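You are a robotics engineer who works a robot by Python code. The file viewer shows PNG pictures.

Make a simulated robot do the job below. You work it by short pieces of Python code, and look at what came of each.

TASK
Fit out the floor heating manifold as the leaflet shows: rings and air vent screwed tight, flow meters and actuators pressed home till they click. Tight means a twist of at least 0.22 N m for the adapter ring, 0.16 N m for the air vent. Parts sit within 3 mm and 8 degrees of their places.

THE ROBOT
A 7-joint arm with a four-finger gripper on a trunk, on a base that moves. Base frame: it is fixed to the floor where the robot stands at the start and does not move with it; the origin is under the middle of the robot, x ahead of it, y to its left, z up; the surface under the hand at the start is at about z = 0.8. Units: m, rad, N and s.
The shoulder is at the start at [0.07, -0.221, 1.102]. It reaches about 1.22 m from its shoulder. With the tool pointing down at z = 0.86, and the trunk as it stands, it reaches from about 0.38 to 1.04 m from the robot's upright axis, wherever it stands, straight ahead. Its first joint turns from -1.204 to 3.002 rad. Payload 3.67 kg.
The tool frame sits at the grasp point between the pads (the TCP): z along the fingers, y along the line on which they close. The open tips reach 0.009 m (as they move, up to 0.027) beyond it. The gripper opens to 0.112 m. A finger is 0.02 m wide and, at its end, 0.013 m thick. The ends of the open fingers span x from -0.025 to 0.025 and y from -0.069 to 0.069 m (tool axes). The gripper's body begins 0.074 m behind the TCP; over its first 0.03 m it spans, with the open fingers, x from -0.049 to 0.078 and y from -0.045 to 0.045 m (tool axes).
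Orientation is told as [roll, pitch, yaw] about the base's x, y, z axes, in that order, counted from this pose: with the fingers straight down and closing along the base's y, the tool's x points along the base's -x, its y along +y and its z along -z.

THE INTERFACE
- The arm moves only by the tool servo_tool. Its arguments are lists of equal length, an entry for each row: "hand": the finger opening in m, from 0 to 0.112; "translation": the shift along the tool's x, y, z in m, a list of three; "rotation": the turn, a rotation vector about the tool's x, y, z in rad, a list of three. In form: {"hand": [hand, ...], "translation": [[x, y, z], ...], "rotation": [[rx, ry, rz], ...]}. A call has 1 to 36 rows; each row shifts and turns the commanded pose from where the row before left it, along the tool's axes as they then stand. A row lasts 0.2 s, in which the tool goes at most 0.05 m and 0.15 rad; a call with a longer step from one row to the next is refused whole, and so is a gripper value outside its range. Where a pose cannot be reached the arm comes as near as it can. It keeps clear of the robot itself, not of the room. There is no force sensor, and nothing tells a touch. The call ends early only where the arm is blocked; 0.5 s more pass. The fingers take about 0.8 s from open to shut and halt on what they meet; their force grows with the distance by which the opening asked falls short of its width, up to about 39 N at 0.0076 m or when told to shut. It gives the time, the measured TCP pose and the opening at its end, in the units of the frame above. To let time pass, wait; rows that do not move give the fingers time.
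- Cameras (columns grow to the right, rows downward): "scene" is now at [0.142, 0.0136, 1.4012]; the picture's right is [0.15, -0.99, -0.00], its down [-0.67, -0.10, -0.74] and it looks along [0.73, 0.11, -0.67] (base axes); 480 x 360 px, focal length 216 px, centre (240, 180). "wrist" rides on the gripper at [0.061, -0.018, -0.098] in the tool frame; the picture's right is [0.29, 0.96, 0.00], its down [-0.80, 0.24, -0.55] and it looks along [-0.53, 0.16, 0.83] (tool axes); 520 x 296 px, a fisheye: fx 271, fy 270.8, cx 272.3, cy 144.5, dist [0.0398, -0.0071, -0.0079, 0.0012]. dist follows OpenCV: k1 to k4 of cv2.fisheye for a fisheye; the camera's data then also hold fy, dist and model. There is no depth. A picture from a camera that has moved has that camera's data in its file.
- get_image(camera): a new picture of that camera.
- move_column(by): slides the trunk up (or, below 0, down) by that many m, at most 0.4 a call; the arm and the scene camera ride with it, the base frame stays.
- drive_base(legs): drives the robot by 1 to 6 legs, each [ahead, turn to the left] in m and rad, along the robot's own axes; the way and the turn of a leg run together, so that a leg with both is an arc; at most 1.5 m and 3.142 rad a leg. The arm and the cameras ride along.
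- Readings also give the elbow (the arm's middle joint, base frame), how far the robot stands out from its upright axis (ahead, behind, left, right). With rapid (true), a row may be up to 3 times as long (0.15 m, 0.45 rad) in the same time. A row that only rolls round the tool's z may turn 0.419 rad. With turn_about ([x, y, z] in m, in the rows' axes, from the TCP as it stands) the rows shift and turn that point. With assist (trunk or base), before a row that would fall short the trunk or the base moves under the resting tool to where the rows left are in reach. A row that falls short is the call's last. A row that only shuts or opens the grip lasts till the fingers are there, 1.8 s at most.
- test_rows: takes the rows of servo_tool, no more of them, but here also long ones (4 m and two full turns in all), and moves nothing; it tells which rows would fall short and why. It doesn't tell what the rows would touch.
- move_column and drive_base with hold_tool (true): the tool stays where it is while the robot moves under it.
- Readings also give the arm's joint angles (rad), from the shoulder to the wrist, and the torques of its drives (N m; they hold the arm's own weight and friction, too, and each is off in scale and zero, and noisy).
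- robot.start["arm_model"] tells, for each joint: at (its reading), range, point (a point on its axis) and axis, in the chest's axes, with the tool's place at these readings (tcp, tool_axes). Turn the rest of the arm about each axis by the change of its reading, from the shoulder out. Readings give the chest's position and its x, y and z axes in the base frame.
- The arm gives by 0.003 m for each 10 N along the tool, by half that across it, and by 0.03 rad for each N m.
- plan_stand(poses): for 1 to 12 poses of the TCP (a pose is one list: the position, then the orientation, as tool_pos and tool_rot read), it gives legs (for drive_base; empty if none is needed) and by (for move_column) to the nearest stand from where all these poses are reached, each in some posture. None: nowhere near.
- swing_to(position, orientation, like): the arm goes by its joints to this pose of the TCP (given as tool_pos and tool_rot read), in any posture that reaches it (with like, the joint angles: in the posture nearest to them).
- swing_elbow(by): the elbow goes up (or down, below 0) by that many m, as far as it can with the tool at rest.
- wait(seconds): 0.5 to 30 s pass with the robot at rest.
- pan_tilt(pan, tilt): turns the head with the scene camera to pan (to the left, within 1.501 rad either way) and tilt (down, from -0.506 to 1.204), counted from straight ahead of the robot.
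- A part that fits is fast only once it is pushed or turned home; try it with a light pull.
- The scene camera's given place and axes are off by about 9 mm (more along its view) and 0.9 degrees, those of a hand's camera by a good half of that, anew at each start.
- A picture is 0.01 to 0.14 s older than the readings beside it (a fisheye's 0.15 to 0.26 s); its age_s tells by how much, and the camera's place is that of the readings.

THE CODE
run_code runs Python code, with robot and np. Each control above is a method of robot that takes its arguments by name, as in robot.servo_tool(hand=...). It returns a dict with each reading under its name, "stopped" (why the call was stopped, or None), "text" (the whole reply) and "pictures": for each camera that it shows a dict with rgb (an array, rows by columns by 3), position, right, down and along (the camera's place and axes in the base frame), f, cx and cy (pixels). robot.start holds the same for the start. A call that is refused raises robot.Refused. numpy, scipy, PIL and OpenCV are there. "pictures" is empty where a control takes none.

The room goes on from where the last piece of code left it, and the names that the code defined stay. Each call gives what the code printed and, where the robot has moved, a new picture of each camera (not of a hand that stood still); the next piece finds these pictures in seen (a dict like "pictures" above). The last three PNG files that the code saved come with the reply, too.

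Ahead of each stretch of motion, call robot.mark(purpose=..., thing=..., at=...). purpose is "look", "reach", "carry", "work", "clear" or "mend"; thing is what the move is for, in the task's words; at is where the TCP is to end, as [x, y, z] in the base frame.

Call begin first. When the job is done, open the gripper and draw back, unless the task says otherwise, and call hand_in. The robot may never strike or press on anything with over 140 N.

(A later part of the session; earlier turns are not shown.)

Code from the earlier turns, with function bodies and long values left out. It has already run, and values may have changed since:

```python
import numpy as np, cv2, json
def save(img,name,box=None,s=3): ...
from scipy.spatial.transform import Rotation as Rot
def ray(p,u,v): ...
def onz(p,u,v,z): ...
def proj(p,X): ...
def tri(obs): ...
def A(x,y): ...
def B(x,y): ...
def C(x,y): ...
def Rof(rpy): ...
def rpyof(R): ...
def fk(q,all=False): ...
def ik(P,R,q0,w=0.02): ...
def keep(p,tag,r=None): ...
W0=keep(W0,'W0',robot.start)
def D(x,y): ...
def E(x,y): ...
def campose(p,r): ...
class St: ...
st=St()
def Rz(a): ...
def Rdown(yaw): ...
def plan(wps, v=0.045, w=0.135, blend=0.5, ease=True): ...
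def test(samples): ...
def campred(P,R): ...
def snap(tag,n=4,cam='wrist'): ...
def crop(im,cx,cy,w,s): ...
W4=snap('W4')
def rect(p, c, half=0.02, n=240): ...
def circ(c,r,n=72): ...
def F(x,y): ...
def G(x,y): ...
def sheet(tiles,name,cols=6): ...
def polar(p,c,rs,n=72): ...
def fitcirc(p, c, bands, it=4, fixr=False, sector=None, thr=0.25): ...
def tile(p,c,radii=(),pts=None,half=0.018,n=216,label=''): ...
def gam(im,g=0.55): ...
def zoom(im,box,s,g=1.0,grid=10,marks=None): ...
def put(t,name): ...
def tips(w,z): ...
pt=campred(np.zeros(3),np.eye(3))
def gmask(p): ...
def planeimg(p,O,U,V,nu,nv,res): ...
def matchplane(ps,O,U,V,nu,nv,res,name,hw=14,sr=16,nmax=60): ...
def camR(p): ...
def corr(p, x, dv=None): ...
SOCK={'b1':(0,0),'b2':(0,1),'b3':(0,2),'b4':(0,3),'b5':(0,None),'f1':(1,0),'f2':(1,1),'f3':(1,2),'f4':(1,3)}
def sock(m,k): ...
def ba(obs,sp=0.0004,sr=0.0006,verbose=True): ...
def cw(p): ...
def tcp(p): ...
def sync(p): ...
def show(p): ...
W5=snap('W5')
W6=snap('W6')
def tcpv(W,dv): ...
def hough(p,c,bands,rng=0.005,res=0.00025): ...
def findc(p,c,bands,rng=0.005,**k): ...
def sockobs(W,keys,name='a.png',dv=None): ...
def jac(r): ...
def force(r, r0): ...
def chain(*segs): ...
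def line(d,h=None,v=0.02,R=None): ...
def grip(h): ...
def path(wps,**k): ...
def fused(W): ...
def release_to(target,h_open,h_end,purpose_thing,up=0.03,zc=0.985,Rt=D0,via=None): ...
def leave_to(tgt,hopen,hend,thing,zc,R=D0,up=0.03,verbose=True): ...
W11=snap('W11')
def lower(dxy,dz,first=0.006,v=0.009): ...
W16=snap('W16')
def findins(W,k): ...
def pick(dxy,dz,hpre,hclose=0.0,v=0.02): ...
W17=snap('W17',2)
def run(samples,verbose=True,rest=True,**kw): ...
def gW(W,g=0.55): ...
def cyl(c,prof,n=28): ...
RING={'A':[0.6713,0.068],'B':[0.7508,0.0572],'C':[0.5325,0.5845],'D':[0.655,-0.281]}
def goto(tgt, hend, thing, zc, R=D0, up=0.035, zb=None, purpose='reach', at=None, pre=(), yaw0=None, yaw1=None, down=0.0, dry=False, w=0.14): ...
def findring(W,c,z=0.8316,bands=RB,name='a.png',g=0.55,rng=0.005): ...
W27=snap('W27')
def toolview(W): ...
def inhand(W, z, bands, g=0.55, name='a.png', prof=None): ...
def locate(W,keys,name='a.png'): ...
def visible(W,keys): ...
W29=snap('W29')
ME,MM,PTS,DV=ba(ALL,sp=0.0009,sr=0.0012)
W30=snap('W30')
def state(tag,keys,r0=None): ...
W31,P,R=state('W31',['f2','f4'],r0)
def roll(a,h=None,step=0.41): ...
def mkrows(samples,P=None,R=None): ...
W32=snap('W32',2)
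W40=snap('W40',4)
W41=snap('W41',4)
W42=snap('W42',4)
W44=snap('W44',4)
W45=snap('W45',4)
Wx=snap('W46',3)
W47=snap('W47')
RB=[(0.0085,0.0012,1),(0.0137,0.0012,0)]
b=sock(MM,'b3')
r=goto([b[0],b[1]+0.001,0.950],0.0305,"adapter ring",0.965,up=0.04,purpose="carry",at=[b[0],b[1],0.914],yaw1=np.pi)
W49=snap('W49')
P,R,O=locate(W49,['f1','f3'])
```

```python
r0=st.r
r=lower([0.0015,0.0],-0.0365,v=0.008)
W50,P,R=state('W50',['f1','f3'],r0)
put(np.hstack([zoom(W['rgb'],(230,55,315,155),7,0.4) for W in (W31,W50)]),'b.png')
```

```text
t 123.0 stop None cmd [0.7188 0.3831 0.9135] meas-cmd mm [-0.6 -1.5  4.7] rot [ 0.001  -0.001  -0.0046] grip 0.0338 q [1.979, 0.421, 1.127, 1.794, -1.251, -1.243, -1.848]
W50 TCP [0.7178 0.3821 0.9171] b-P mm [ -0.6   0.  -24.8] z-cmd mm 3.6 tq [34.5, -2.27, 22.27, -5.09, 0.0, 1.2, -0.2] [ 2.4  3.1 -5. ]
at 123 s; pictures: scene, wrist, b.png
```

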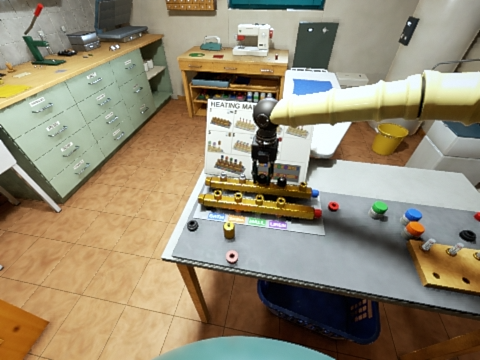

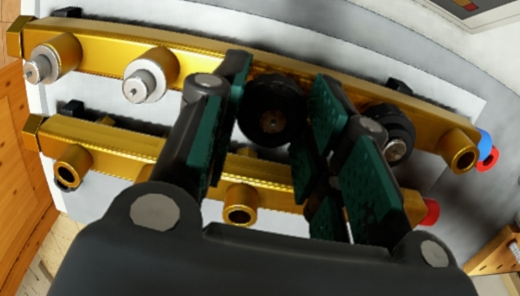

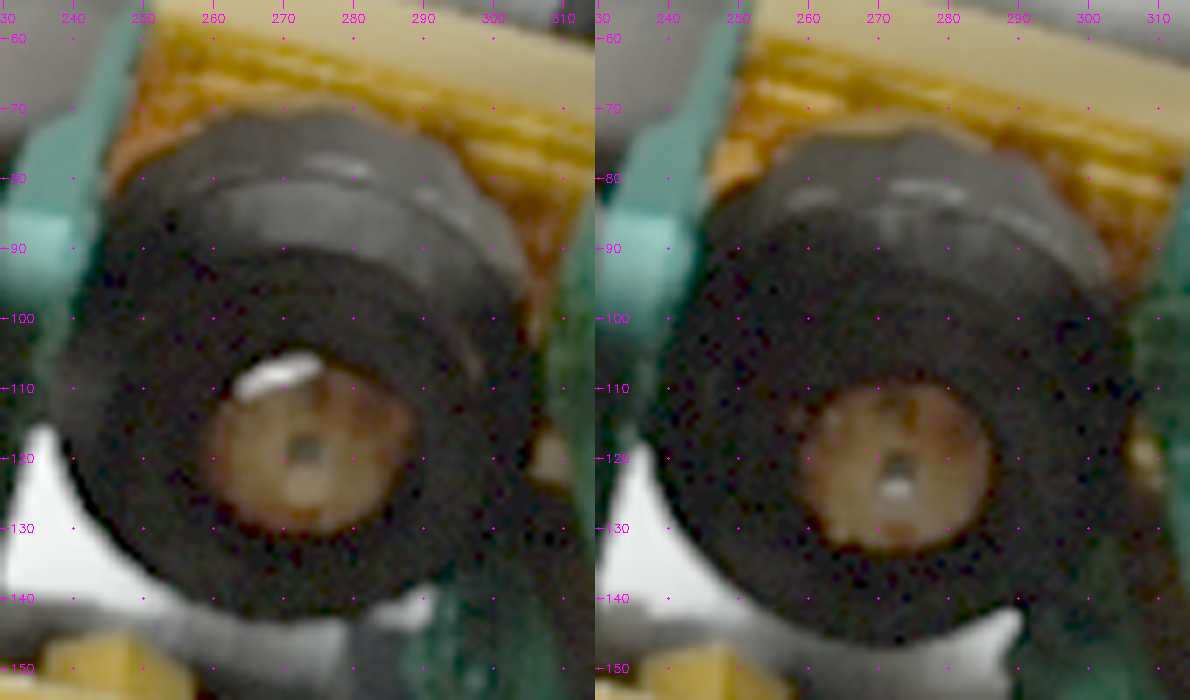

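```python
def lagq(r): return round(Rot.from_matrix(Rof(r['tool_rot'])@st.R.T).as_rotvec()[2],4)
def rep(r): print('t',r['time'],'stop',r['stopped'],'turned',round(st.tot,2),'yaw',round(st.yaw,2),'lag',lagq(r),'tq7',r['joint torques'][6],'tq56',r['joint torques'][4:6],'grip',r['grip_width'],'err mm',np.round((np.array(r['tool_pos'])-st.P)*1000,1),'q7',r['joint angles'][6])
def turn(a,pre=(),rest=False,step=0.41):
    r=run(chain(*pre,roll(a,step=step)),verbose=False,rest=rest);st.yaw-=a;st.tot+=a;rep(r);return r
def stroke(y0,y1,hg,ho,dz=-0.0008,rest=False):
    back=y0-st.yaw
    sm=chain(grip(ho),roll(-back),grip(hg),line([0,0,dz]),roll(y0-y1))
    r=run(sm,verbose=False,rest=rest);st.yaw=y1;st.tot+=y0-y1;rep(r);return r
robot.mark(purpose="work",thing="adapter ring",at=[b[0],b[1],0.912])
st.tot=0
r=turn(np.pi+1.57,pre=[line([-0.0008,-0.0002,0])])
for i in range(2):
    assert lagq(r)<0.003
    r=stroke(3.9,-1.57,0.0305,0.046)
assert lagq(r)<0.003
r=stroke(3.9,-0.3,0.0305,0.046,rest=True)
W51=snap('W51',3)
put(np.hstack([zoom(W['rgb'],(230,60,315,155),7,0.4) for W in (W44,W51)]),'b.png')
```

```text
t 126.0 stop None turned 4.71 yaw -1.57 lag -0.007 tq7 -0.2 tq56 [-0.21, 0.15] grip 0.0338 err mm [-0.9 -0.5  1.5] q7 2.339
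t 133.7 stop None turned 10.18 yaw -1.57 lag -0.011 tq7 -0.28 tq56 [-0.12, -0.2] grip 0.0351 err mm [-0.5 -1.1  0.4] q7 2.363
t 141.2 stop None turned 15.65 yaw -1.57 lag -0.007 tq7 -0.17 tq56 [-0.33, 0.69] grip 0.0338 err mm [-1.3 -0.4 -0.9] q7 2.379
t 148.1 stop None turned 19.85 yaw -0.3 lag -0.004 tq7 -0.02 tq56 [-0.18, 0.15] grip 0.0338 err mm [-1.  -0.5 -0.5] q7 1.393
at 148 s; pictures: scene, wrist, b.png
```

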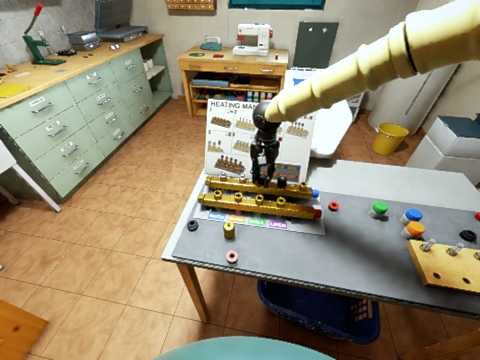

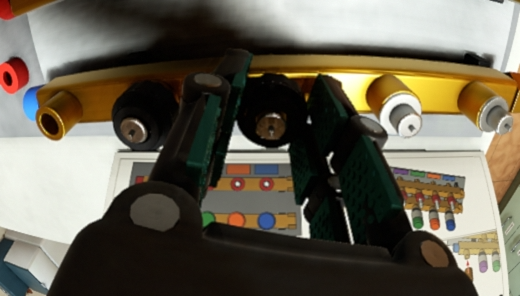

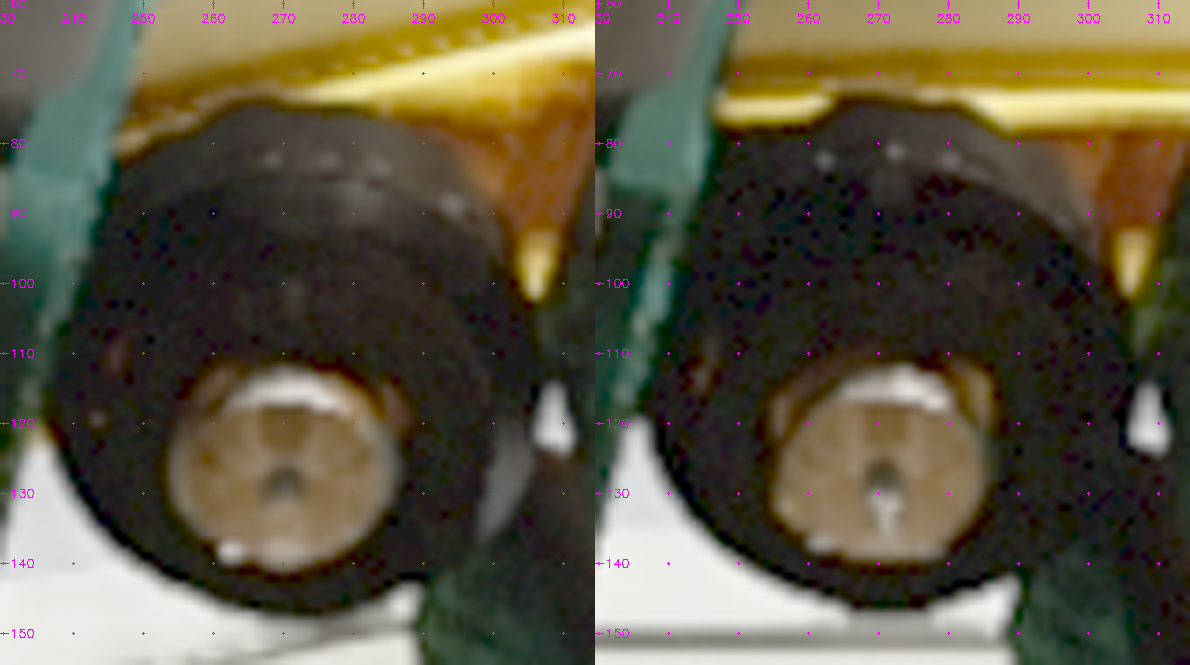

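```python
def snug(lim=-1.75,a=0.3,need=0.42,hg=None):
    while st.yaw-a>lim:
        r=turn(a,step=0.15)
        tq=r['joint torques'][6]+0.19;lg=(lagq(r)+0.007)/0.03
        print('   twist by torque %.2f, by lag %.2f'%(tq,lg))
        if min(tq,lg)>0.3 and (tq+lg)/2>need: return True
    return False
print(snug())
W52=snap('W52',3)
put(np.hstack([zoom(W['rgb'],(230,60,315,155),7,0.4) for W in (W51,W52)]),'b.png')
```

```text
t 148.9 stop None turned 20.15 yaw -0.6 lag 0.016 tq7 0.3 tq56 [0.32, 0.33] grip 0.0342 err mm [-1.3 -0.4 -0.2] q7 1.634
   twist by torque 0.49, by lag 0.77
True
at 149 s; pictures: scene, wrist, b.png
```

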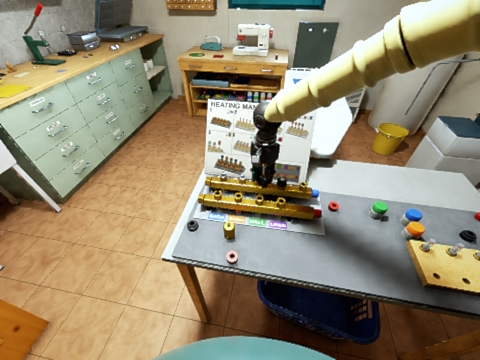

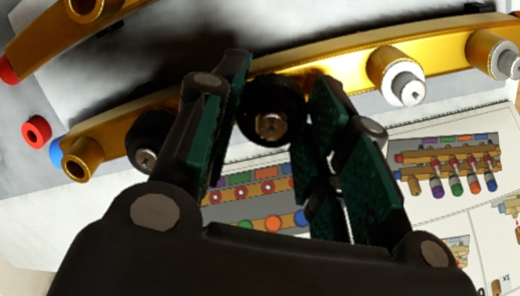

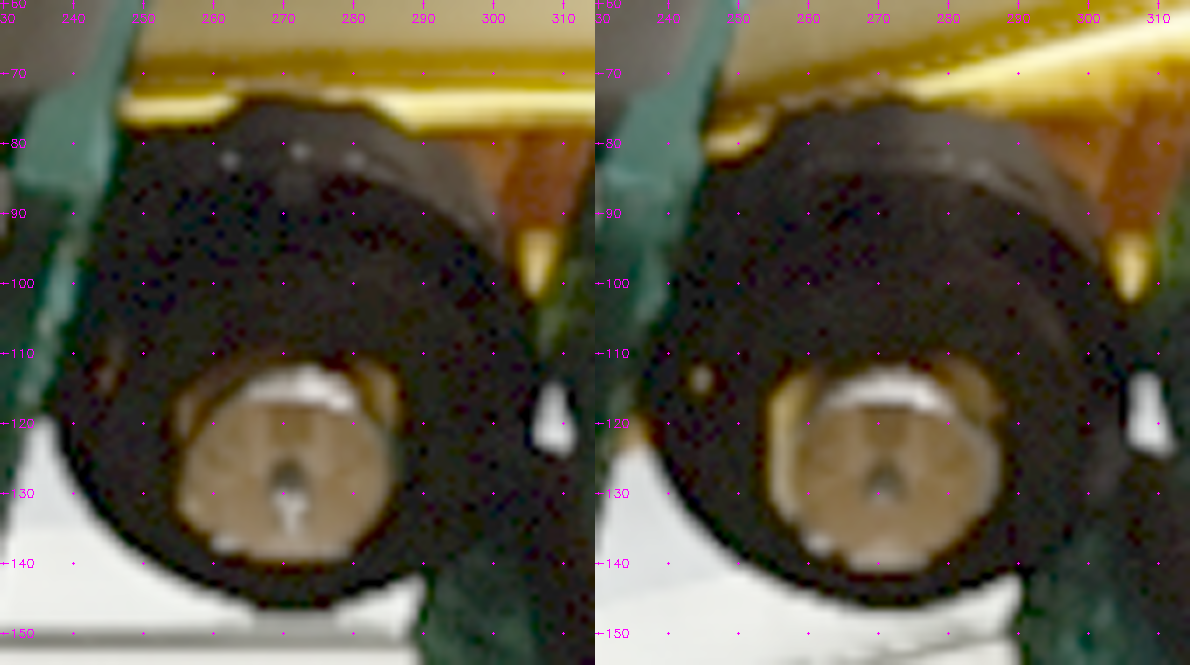

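```python
def colmask(im,name):
    h=cv2.cvtColor(im,cv2.COLOR_RGB2HSV).astype(int);H,S_,V=h[...,0],h[...,1],h[...,2]
    return {'purple':(H>125)&(H<155)&(S_>90),'green':(H>50)&(H<75)&(S_>90)&(V>110),'blue':(H>100)&(H<118)&(S_>90)&(V>90),'orange':(H>5)&(H<22)&(S_>130)}[name]
tiles=[]
AB=[(0.0185,0.0015,0)]
for n,c,Ws in [('purple',[0.625,-0.35],[W4,W5,W11]),('orange',[0.62,-0.105],[W4,W29,W27]),('blue',[0.685,-0.11],[W0,W4,W29]),('green',[0.69,-0.02],[W0,W29,W30,W45])]:
    for W in Ws: tiles.append(tile(cw(W),c+[0.862],[0.0185],half=0.04,n=280,label=n+W['tag']))
sheet(tiles,'a.png',5)
tiles=[]
for n,c,Ws in [('red2',[0.745,-0.355],[W0,W4,W5,W6]),('red3',[0.52,-0.385],[W4,W11,W16,W17]),('red4',[0.455,0.435],[W32,W40,W42]),('vent',[0.52,0.46],[W29,W30,W40,W42])]:
    for W in Ws: tiles.append(tile(cw(W),c+[0.829 if n!='vent' else 0.853],[0.017],half=0.04,n=280,label=n+W['tag']))
sheet(tiles,'b.png',5)
```

```text
at 149 s; pictures: a.png, b.png
```

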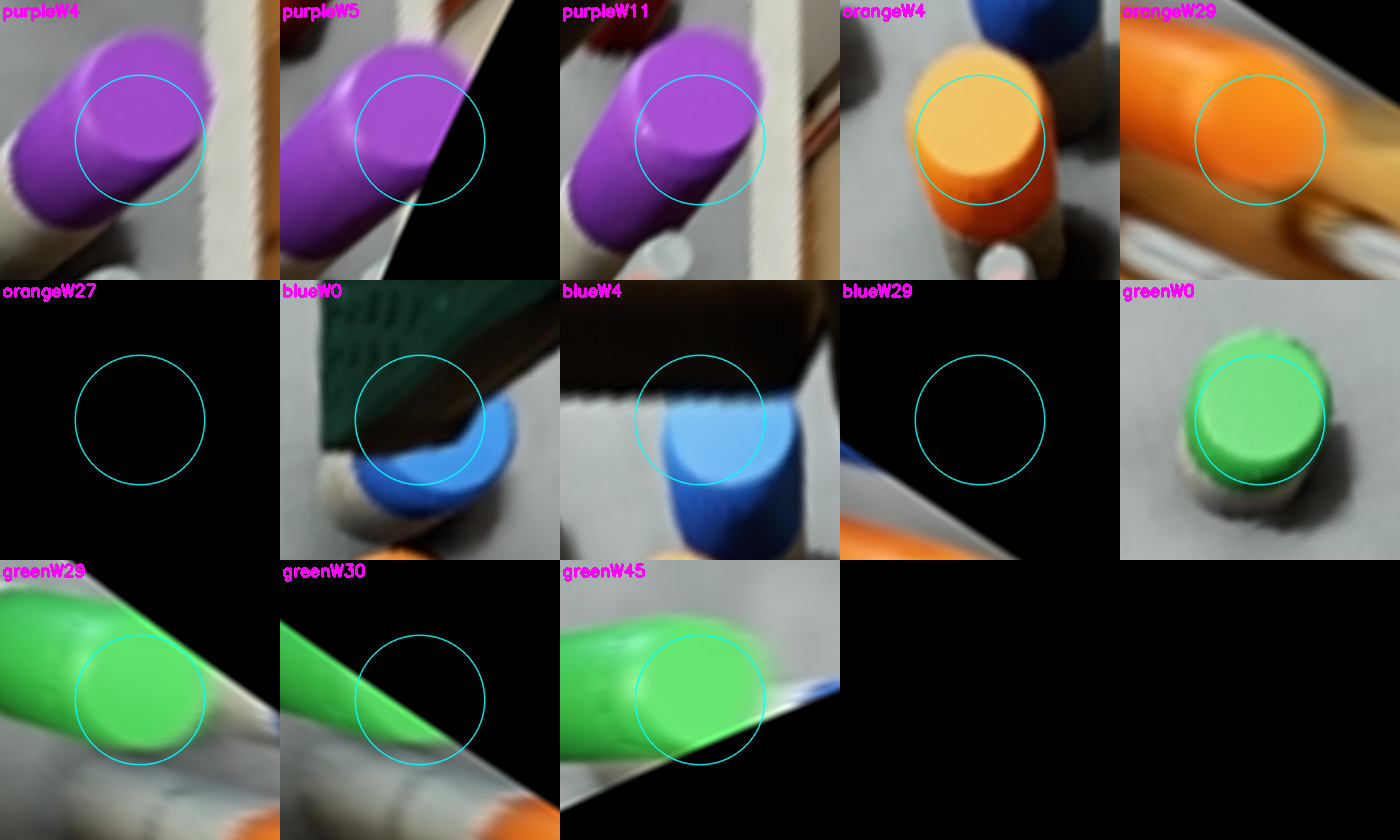

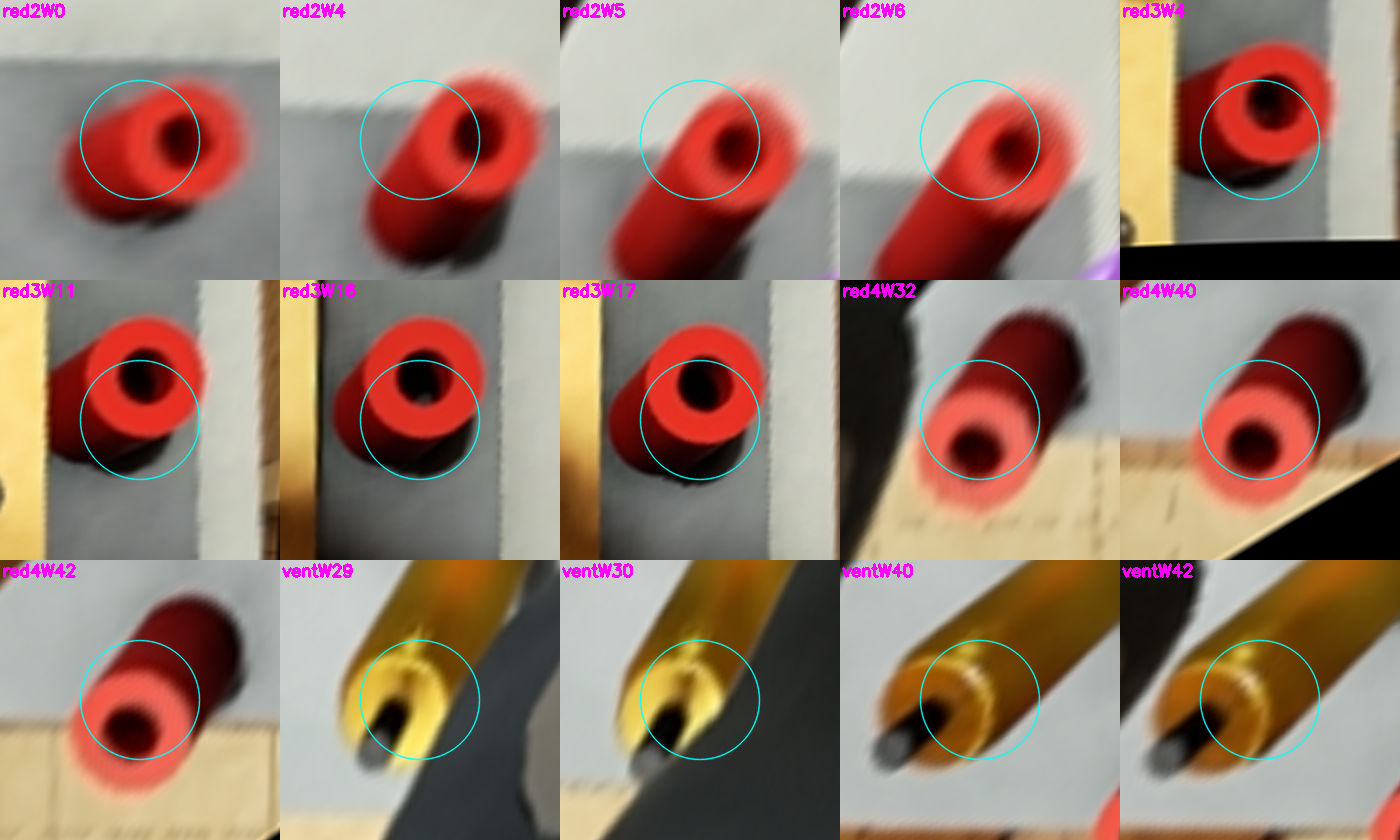

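```python
ACT={'purple':[0.6325,-0.350],'orange':[0.627,-0.104],'blue':[0.686,-0.114],'green':[0.696,-0.020]}
RED={1:[0.7005,0.121],2:[0.745,-0.368],3:[0.532,-0.386],4:[0.447,0.437]};VENT=[0.517,0.468]
robot.mark(purpose="clear",thing="adapter ring",at=(st.P+[0,0,0.04]).tolist())
run(chain(grip(0.048)),rest=False,verbose=False)
RING['D']=[0.656,-0.281]
r=goto(RING['D']+[0.875],0.054,"adapter ring",0.965,up=0.04,zb=0.94,at=RING['D']+[0.8405],yaw1=1.45,down=0.03)
W53=snap('W53');d=findring(W53,RING['D'],bands=RB);print(r['elbow'],r['chest axes'])
```

```text
t 153.9 stop None cmd [ 0.656 -0.281  0.875] meas-cmd mm [-4.  -0.9  1. ] rot [ 0.0016 -0.0032 -0.    ] grip 0.0538 q [2.693, 1.422, 0.339, 1.808, -1.473, -1.429, -1.11]
centre [ 0.6576 -0.278   0.8316] [0.0082 0.0136] TCP [ 0.6533 -0.2812  0.8759] d [ 0.0043  0.0032 -0.0443]
[0.1907, -0.3973, 1.1653] [[0.9986, 0.0524, -0.0002], [-0.0524, 0.9986, 0.0079], [0.0006, -0.0079, 1.0]]
at 154 s; pictures: scene, wrist, a.png
```

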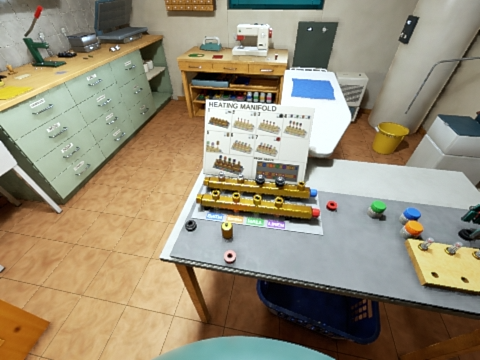

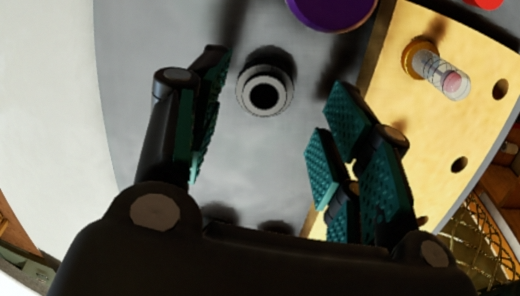

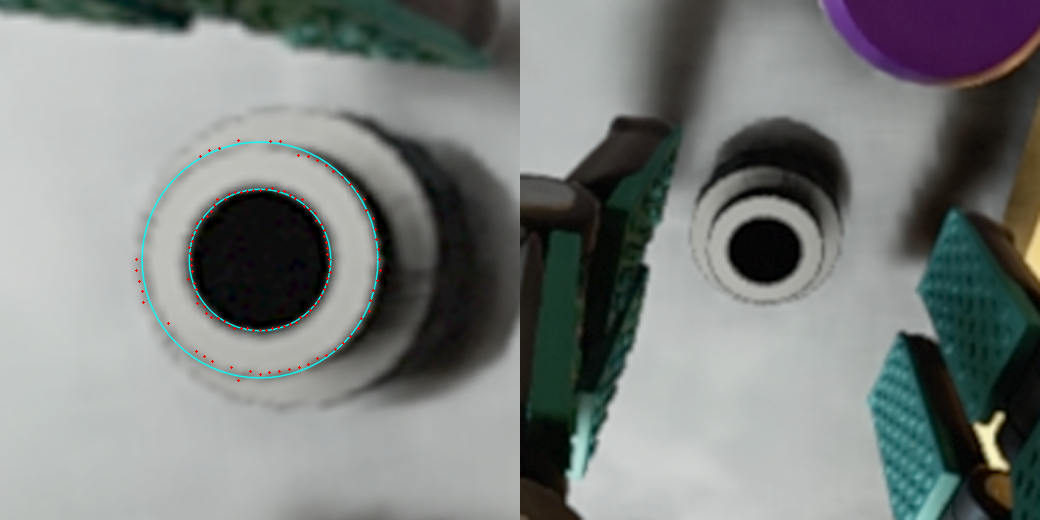

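```python
r=pick([0.0036,0.003],-0.035,0.050,0.0305);W54=snap('W54',2)
assert 0.033<r['grip_width']<0.037
b=sock(MM,'b2')
r=goto([b[0]+0.001,b[1]+0.001,0.950],0.0305,"adapter ring",0.965,up=0.07,purpose="carry",at=[b[0],b[1],0.914],yaw1=np.pi)
W55=snap('W55');print(visible(W55,SOCK),r['joint torques'])
P,R,O=locate(W55,['f2']+[k for k,v in visible(W55,['f4','b5']) if v>0.8]);print('in tool',R.T@(b-P),'base',b-P)
put(np.hstack([zoom(W['rgb'],(230,55,315,155),7,0.4) for W in (W49,W55)]),'b.png')
```

```text
t 155.5 stop None cmd [ 0.6596 -0.278   0.84  ] meas-cmd mm [-3.8  0.1  2.5] rot [-0.0056 -0.0044  0.    ] grip 0.0343 q [2.581, 1.407, 0.367, 1.794, -1.485, -1.344, -1.11]
t 160.4 stop None cmd [0.7167 0.4531 0.95  ] meas-cmd mm [ 1.  -0.9 -1.1] rot [ 0.      0.001  -0.0016] grip 0.0343 q [2.094, 0.253, 1.042, 1.705, -1.079, -1.169, -1.874]
[('b1', np.float64(1.0)), ('b2', np.float64(0.12)), ('b3', np.float64(0.0)), ('b4', np.float64(1.0)), ('b5', np.float64(1.0)), ('f1', np.float64(0.19)), ('f2', np.float64(1.0)), ('f3', np.float64(0.0)), ('f4', np.float64(0.0))] [37.39, 4.61, 21.88, -6.55, 0.3, 0.09, -0.3]
f2 [-0.5034  0.7549  0.    ] [0.0081 0.0129]
b5 [-1.6428 -0.564   0.    ] [0.0079 0.0132]
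dv [ 0.9564 -0.6009 -0.0436  1.1522  0.4816  1.2708] res [ 0.07  0.38 -0.13 -0.44] TCP [0.7158 0.4531 0.9487] rpy [0.0001 0.0022 3.1405]
in tool [-0.0001  0.001   0.0565] base [-0.     -0.001  -0.0565]
at 160 s; pictures: scene, wrist, a.png, b.png
```

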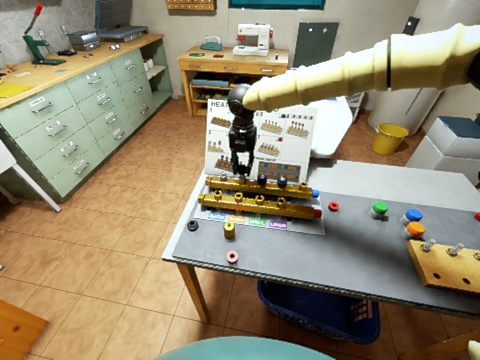

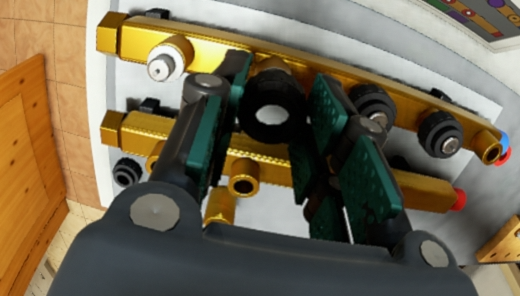

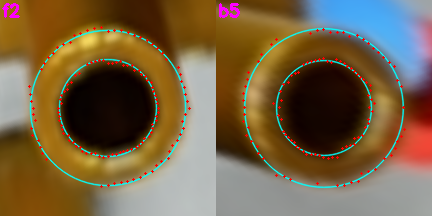

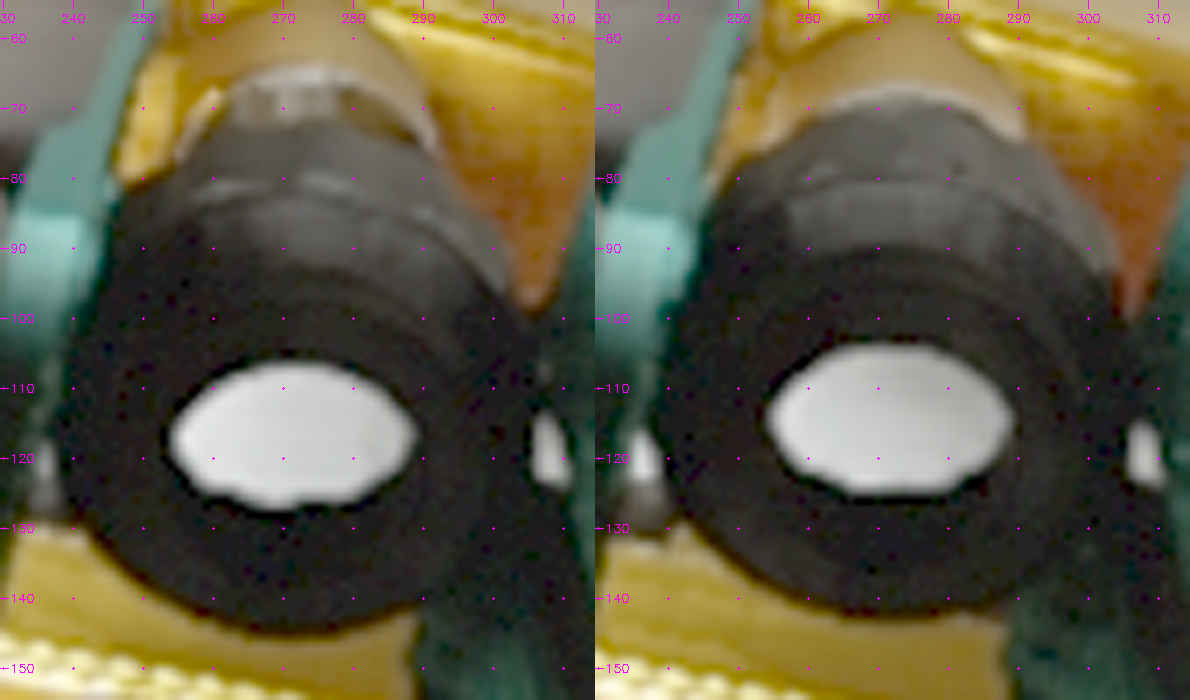

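```python
r0=st.r
r=lower([-0.0001,-0.0008],-0.035,v=0.008)
W56,P,R=state('W56',['f2'],r0)
put(np.hstack([zoom(W['rgb'],(230,55,315,155),7,0.4) for W in (W50,W56)]),'b.png')
```

```text
t 161.8 stop None cmd [0.7166 0.4523 0.915 ] meas-cmd mm [-1.7 -0.2  2.4] rot [ 0.005   0.002  -0.0036] grip 0.0335 q [2.061, 0.248, 1.021, 1.714, -1.11, -1.131, -1.861]
W56 TCP [0.7152 0.4519 0.9169] b-P mm [  0.6   0.2 -24.7] z-cmd mm 1.9 tq [36.82, 6.15, 18.97, -6.11, -0.31, -0.14, -0.17] [-0.3 -4.7 -1.2]
at 162 s; pictures: scene, wrist, b.png
```

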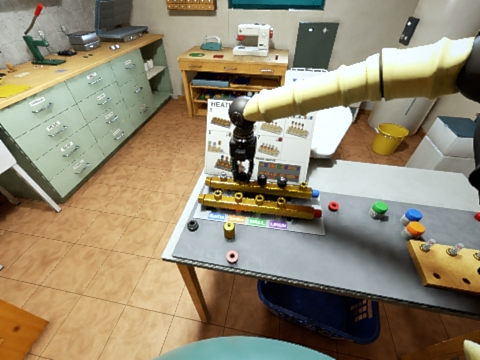

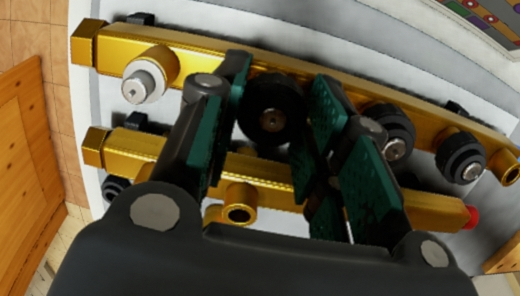

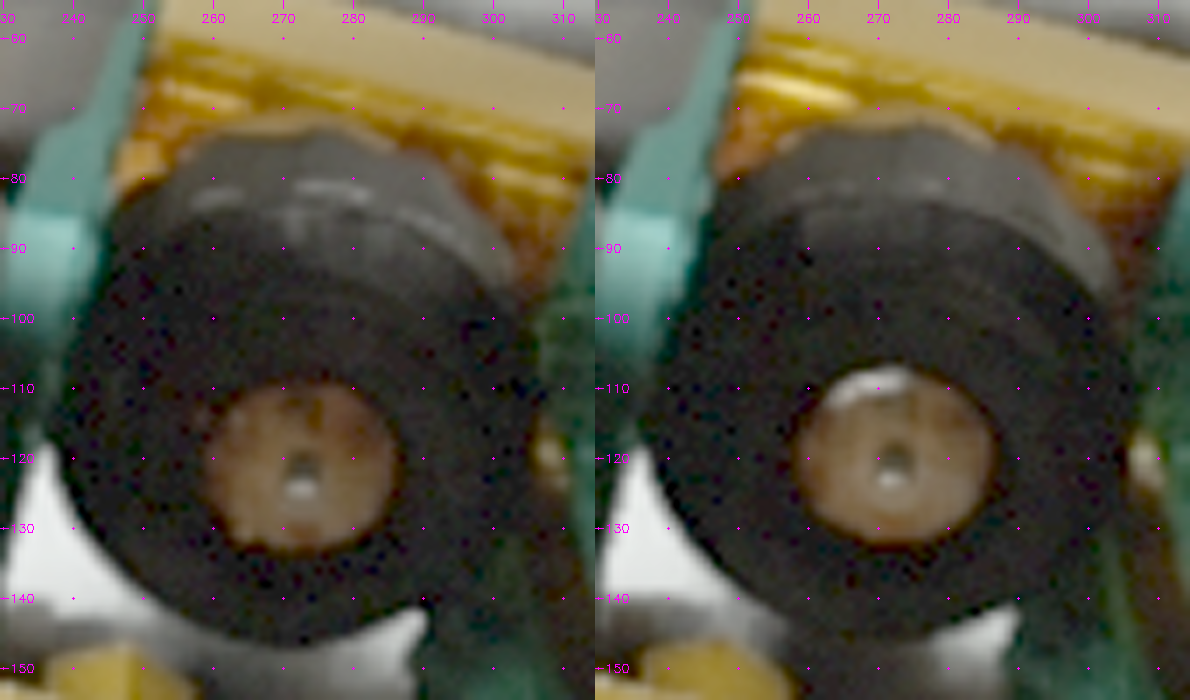

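```python
robot.mark(purpose="work",thing="adapter ring",at=[b[0],b[1],0.912])
st.tot=0
r=turn(np.pi+1.57,pre=[line([0,0,-0.0013])])
for i in range(2):
    assert lagq(r)<0.003
    r=stroke(3.9,-1.57,0.0303,0.046)
assert lagq(r)<0.003
r=stroke(3.9,-0.55,0.0303,0.046,rest=True)
def tight(r):
    tq=r['joint torques'][6]+0.19;lg=(lagq(r)+0.007)/0.03;print('   twist by torque %.2f, by lag %.2f'%(tq,lg));return min(tq,lg)>0.3 and (tq+lg)/2>0.42
print(tight(r) or snug())
W57=snap('W57',3)
put(np.hstack([zoom(W['rgb'],(230,60,315,155),7,0.4) for W in (W52,W57)]),'b.png')
```

```text
t 164.9 stop None turned 4.71 yaw -1.57 lag -0.003 tq7 -0.15 tq56 [-0.24, 0.82] grip 0.0335 err mm [-1.  -1.   1.8] q7 2.143
t 172.3 stop None turned 10.18 yaw -1.57 lag -0.005 tq7 -0.26 tq56 [-0.47, 1.49] grip 0.0343 err mm [-1.7 -1.2  0.1] q7 2.178
t 180.2 stop None turned 15.65 yaw -1.57 lag -0.004 tq7 -0.17 tq56 [-0.61, 0.6] grip 0.0352 err mm [-0.6  0.7 -0.5] q7 2.203
t 187.3 stop None turned 20.1 yaw -0.55 lag -0.006 tq7 -0.05 tq56 [-0.82, -0.07] grip 0.0338 err mm [-1.1 -0.6  0.6] q7 1.492
   twist by torque 0.14, by lag 0.03
t 188.1 stop None turned 20.4 yaw -0.85 lag 0.013 tq7 0.43 tq56 [-0.15, 0.43] grip 0.0352 err mm [-1.4 -0.5  0.7] q7 1.696
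   twist by torque 0.62, by lag 0.67
True
at 188 s; pictures: scene, wrist, b.png
```

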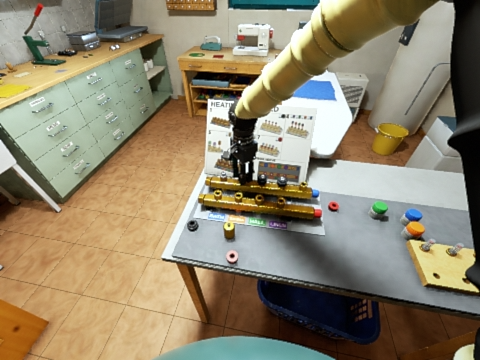

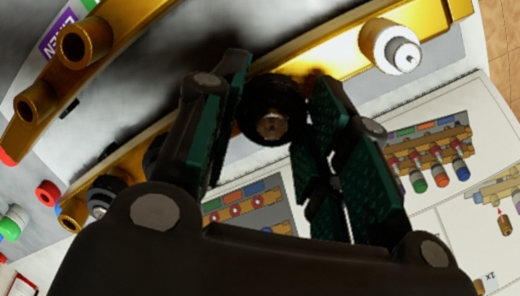

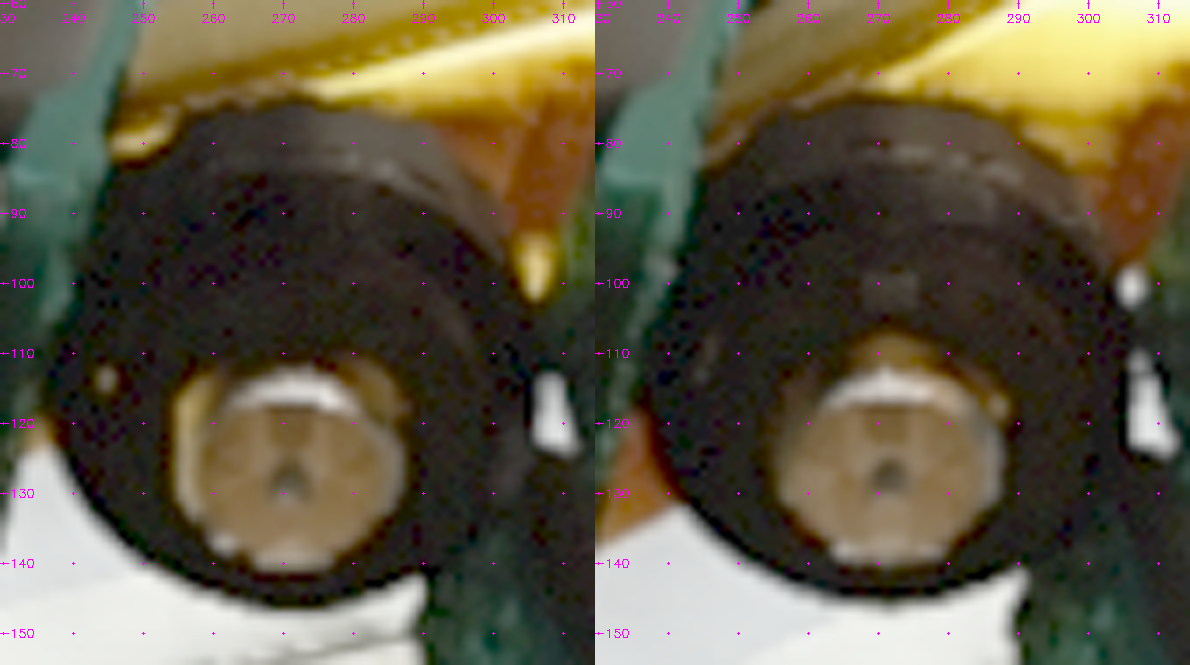

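```python
robot.mark(purpose="clear",thing="adapter ring",at=(st.P+[0,0,0.04]).tolist())
run(chain(grip(0.048)),rest=False,verbose=False)
RING['C']=[0.532,0.586]
r=goto(RING['C']+[0.875],0.054,"adapter ring",0.96,up=0.04,zb=0.95,at=RING['C']+[0.8405],yaw1=0.25,down=0.04)
W58=snap('W58');d=findring(W58,RING['C'],bands=RB);print(r['elbow'],r['chest axes'])
```

```text
t 191.5 stop None cmd [0.532 0.586 0.875] meas-cmd mm [-0.5 -1.4 -0.2] rot [-0.0012 -0.0075 -0.003 ] grip 0.0531 q [2.356, -0.195, 0.853, 1.89, -0.756, -0.714, 1.19]
centre [0.5324 0.5865 0.8316] [0.0087 0.0137] TCP [0.5319 0.5854 0.8754] d [ 0.0004  0.0011 -0.0438]
[0.4595, 0.258, 1.4435] [[0.9986, 0.0525, -0.0001], [-0.0525, 0.9986, 0.0001], [0.0001, -0.0001, 1.0]]
at 192 s; pictures: scene, wrist, a.png
```

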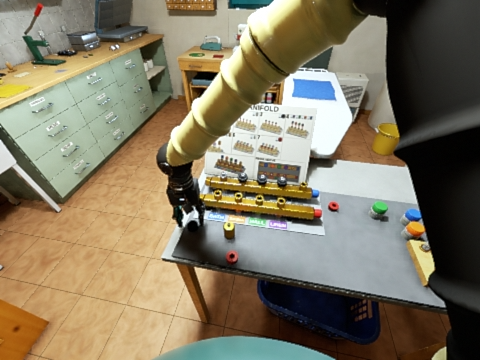

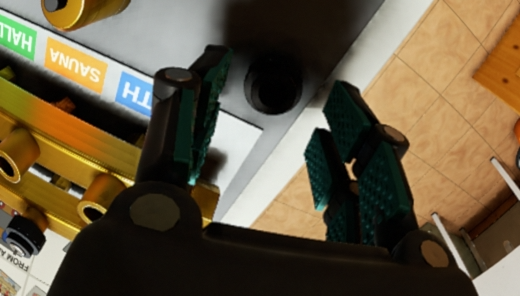

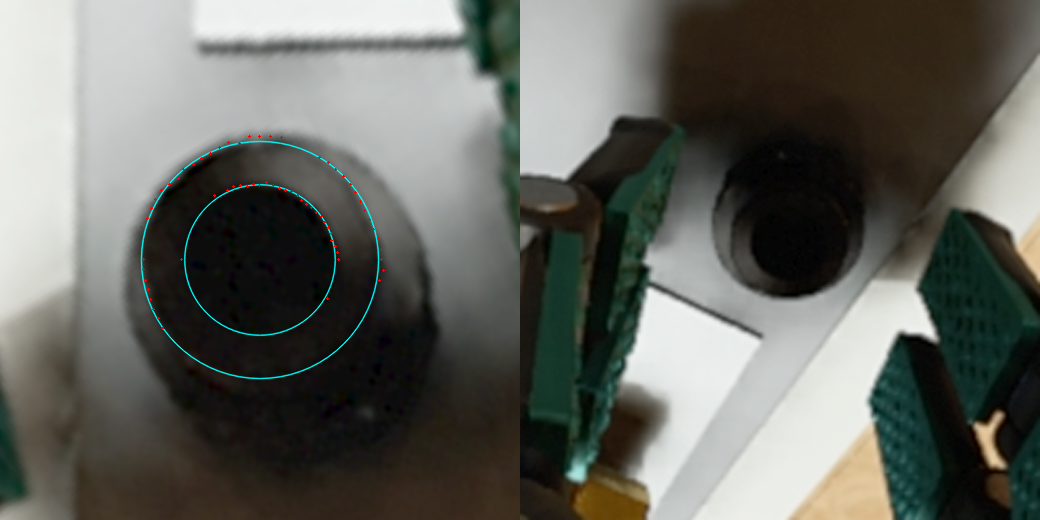

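```python
r=pick([0.0003,0.001],-0.035,0.050,0.0303);W59=snap('W59',2)
assert 0.033<r['grip_width']<0.037
b=sock(MM,'b1')
r=goto([b[0]+0.0005,b[1]+0.001,0.950],0.0303,"adapter ring",0.96,up=0.03,purpose="carry",at=[b[0],b[1],0.914],yaw1=np.pi)
W60=snap('W60');print(visible(W60,SOCK),r['joint torques'])
P,R,O=locate(W60,['f1']+[k for k,v in visible(W60,['f4','b5']) if v>0.8]);print('in tool',R.T@(b-P),'base',b-P)
put(np.hstack([zoom(W['rgb'],(230,55,315,155),7,0.4) for W in (W49,W60)]),'b.png')
```

```text
t 193.0 stop None cmd [0.5323 0.587  0.84  ] meas-cmd mm [ 1.9 -0.8  0.2] rot [-0.0036 -0.0061 -0.003 ] grip 0.0341 q [2.313, -0.229, 0.824, 1.881, -0.789, -0.672, 1.216]
t 198.3 stop None cmd [0.7147 0.5231 0.95  ] meas-cmd mm [-0.4  0.5  1.4] rot [ 0.003  -0.003  -0.0096] grip 0.0341 q [1.944, 0.192, 1.244, 1.606, -1.204, -1.319, -1.772]
[('b1', np.float64(0.0)), ('b2', np.float64(0.0)), ('b3', np.float64(0.0)), ('b4', np.float64(0.0)), ('f1', np.float64(1.0)), ('f2', np.float64(0.0)), ('f3', np.float64(0.0)), ('f4', np.float64(0.31))] [38.93, 4.96, 24.12, -5.33, 0.26, 0.21, -0.22]
f1 [ 0.3061 -0.4855  0.    ] [0.0081 0.0129]
dv [-0.1172  0.5049  0.08   -0.0163  0.2044 -0.0112] res [-0.01  0.05] TCP [0.7136 0.5227 0.9515] rpy [-0.0029  0.0031  3.1327]
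in tool [0.0004 0.0008 0.0593] base [ 0.0006 -0.0006 -0.0593]
at 198 s; pictures: scene, wrist, a.png, b.png
```

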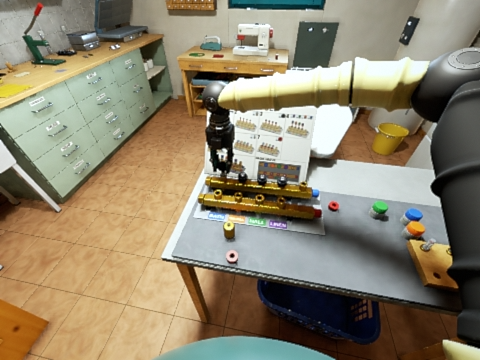

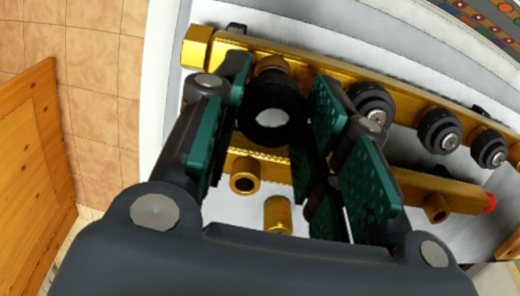

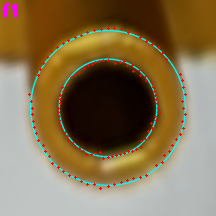

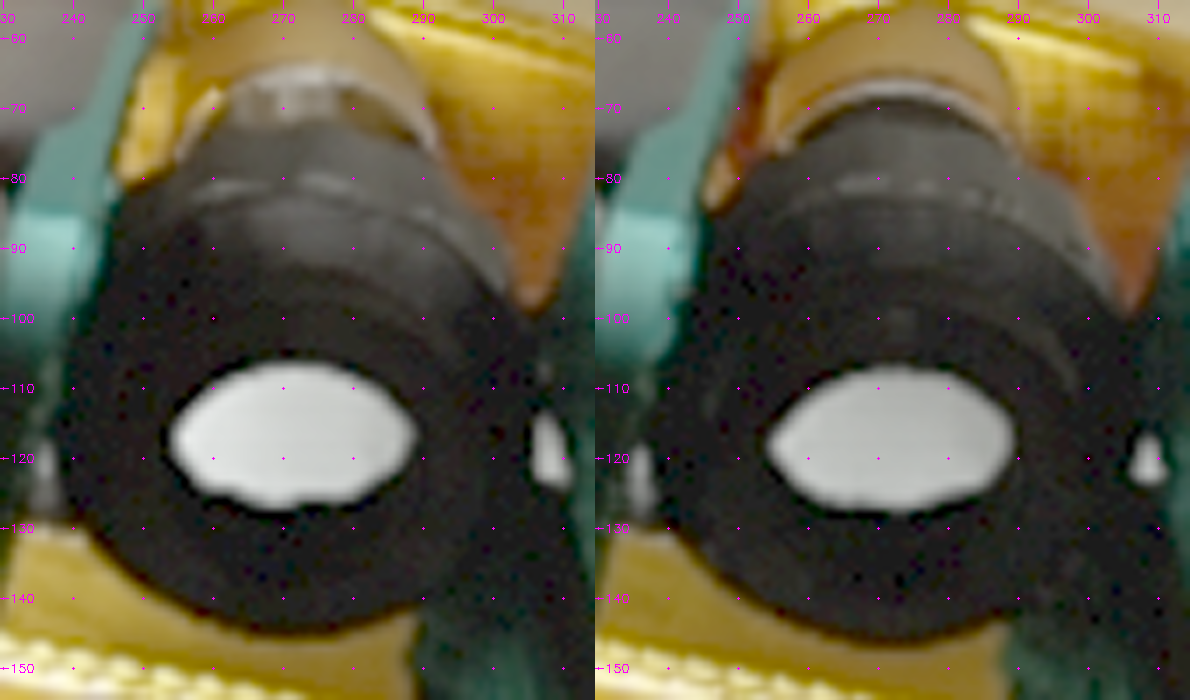

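```python
r0=st.r
r=lower([0.0008,-0.0003],-0.0367,v=0.008)
W61,P,R=state('W61',['f1'],r0)
put(np.hstack([zoom(W['rgb'],(230,55,315,155),7,0.4) for W in (W50,W61)]),'b.png')
```

```text
t 199.7 stop None cmd [0.7155 0.5228 0.9133] meas-cmd mm [ 0.5 -0.5  9.1] rot [ 0.005  -0.001  -0.0116] grip 0.0341 q [1.911, 0.187, 1.22, 1.607, -1.234, -1.286, -1.765]
W61 TCP [0.715  0.5222 0.9203] b-P mm [ -0.7  -0.1 -28.1] z-cmd mm 7.0 tq [31.87, 2.27, 17.12, -3.99, -0.12, 0.42, -0.25] [  1.6   1.5 -13.1]
at 200 s; pictures: scene, wrist, b.png
```

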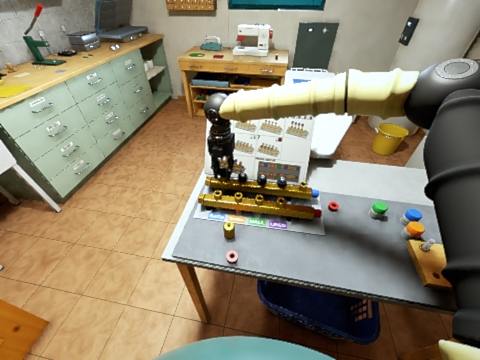

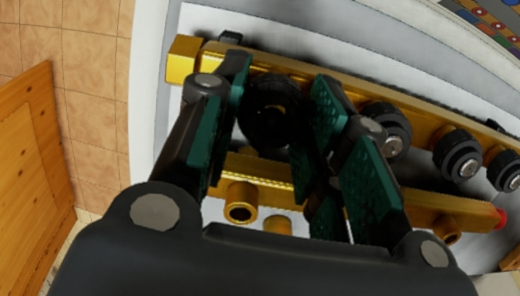

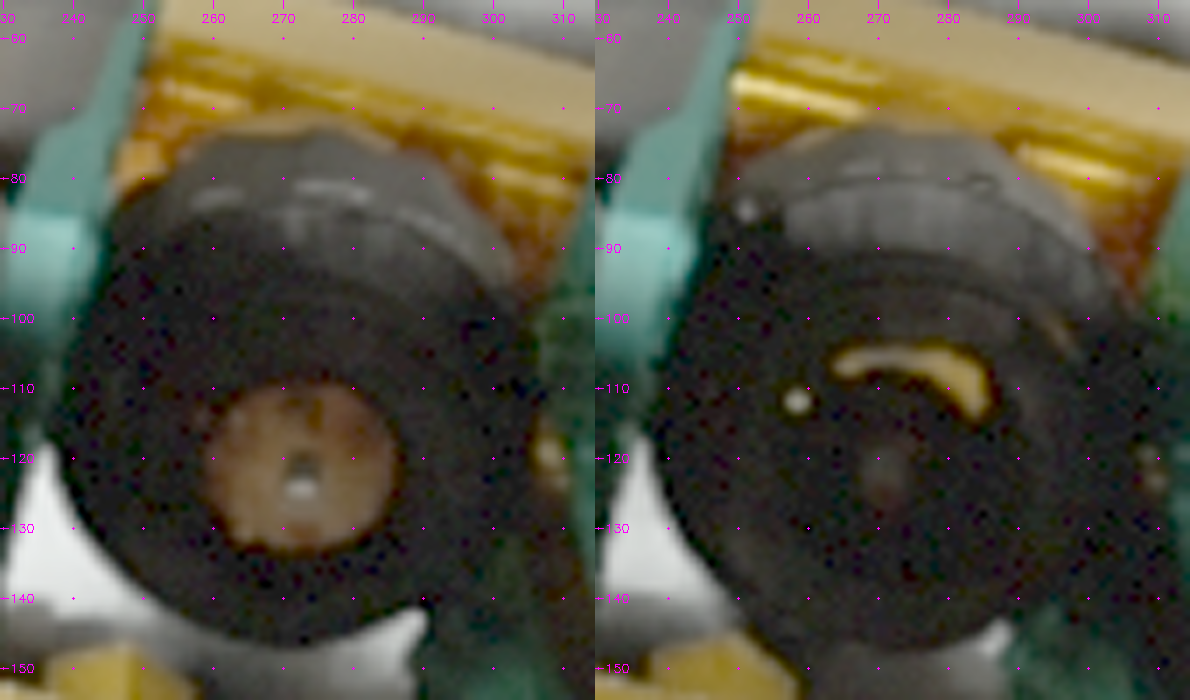

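```python
robot.mark(purpose="mend",thing="adapter ring",at=[b[0],b[1],0.918])
r=run(chain(line([-0.001,0,0.0045]),grip(0.044)))
W62,P,R=state('W62',['f1'],r0)
put(np.hstack([zoom(W['rgb'],(230,55,315,155),7,0.4) for W in (W61,W62)]),'b.png')
```

```text
t 200.8 stop None cmd [0.7145 0.5228 0.9178] meas-cmd mm [-0.  -0.2  2.2] rot [ 0.001  -0.003  -0.0056] grip 0.0436 q [1.913, 0.183, 1.216, 1.611, -1.234, -1.285, -1.766]
W62 TCP [0.7148 0.5227 0.9188] b-P mm [ -0.5  -0.6 -26.6] z-cmd mm 1.0 tq [39.53, 5.17, 23.71, -5.14, 0.15, 0.19, -0.18] [-0.6 -1.2  0.7]
at 201 s; pictures: scene, wrist, b.png
```

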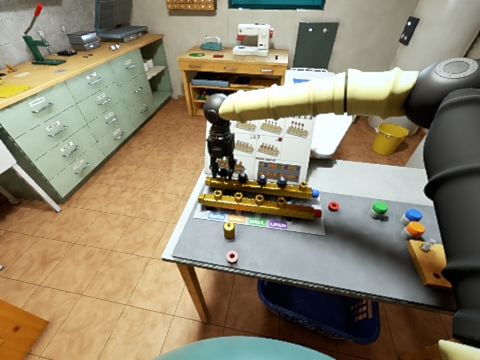

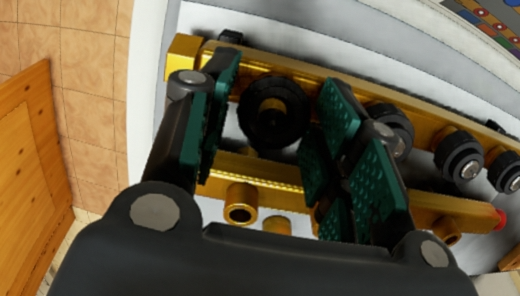

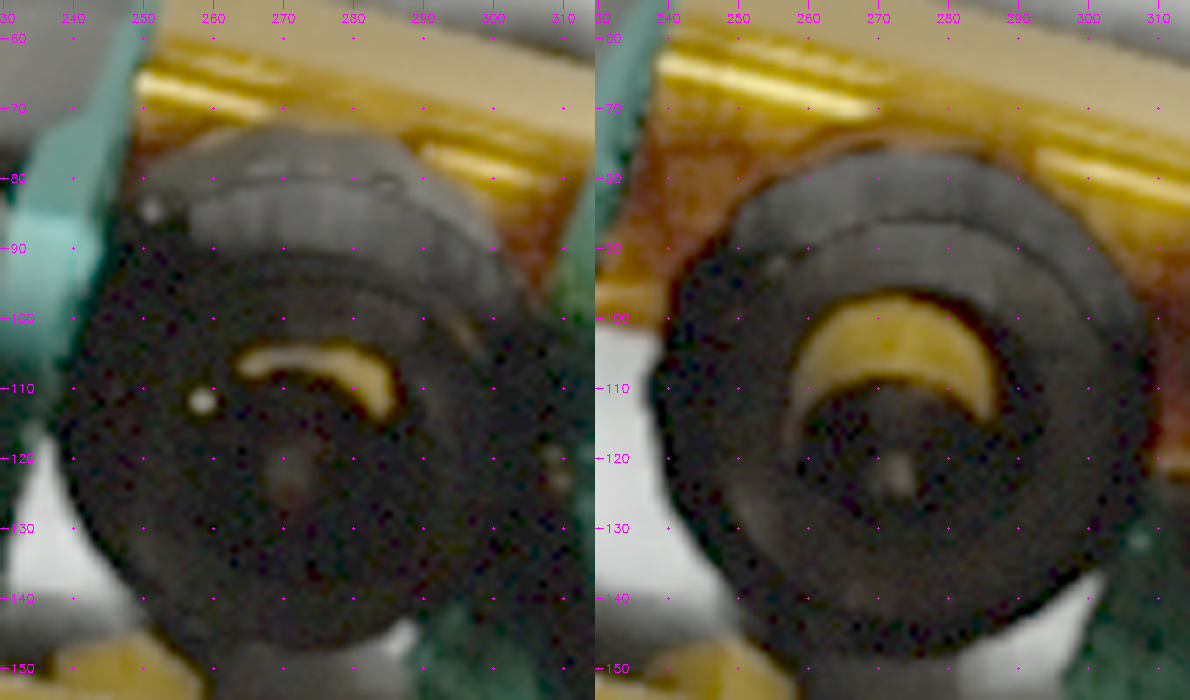

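```python
W62=snap('W62',10)
pcT=corr(pt,ME)
def circ3(c,ax,r,n=90):
    ax=ax/np.linalg.norm(ax);u=np.cross([0,1.,0],ax);u/=np.linalg.norm(u);v=np.cross(ax,u);a=np.arange(n)*2*np.pi/n
    return c+r*(np.outer(np.cos(a),u)+np.outer(np.sin(a),v))
def ringmodel(x,dims):
    c=x[:3];ax=np.array([x[3],x[4],1.]);ax/=np.linalg.norm(ax)
    return [circ3(c,ax,dims[0],360),circ3(c,ax,dims[1],360),circ3(c+ax*dims[3],ax,dims[2],360)]
put(np.hstack([zoom(W62['rgb'],(230,65,318,155),9,0.33),zoom(W41['rgb'],(230,65,318,155),9,0.45,marks=proj(pcT,np.vstack(ringmodel(np.array([0,0,0.0075,0,0]),(0.0085,0.0137,0.0175,0.007)))[::10]))]),'b.png')
```

```text
at 201 s; pictures: b.png
```

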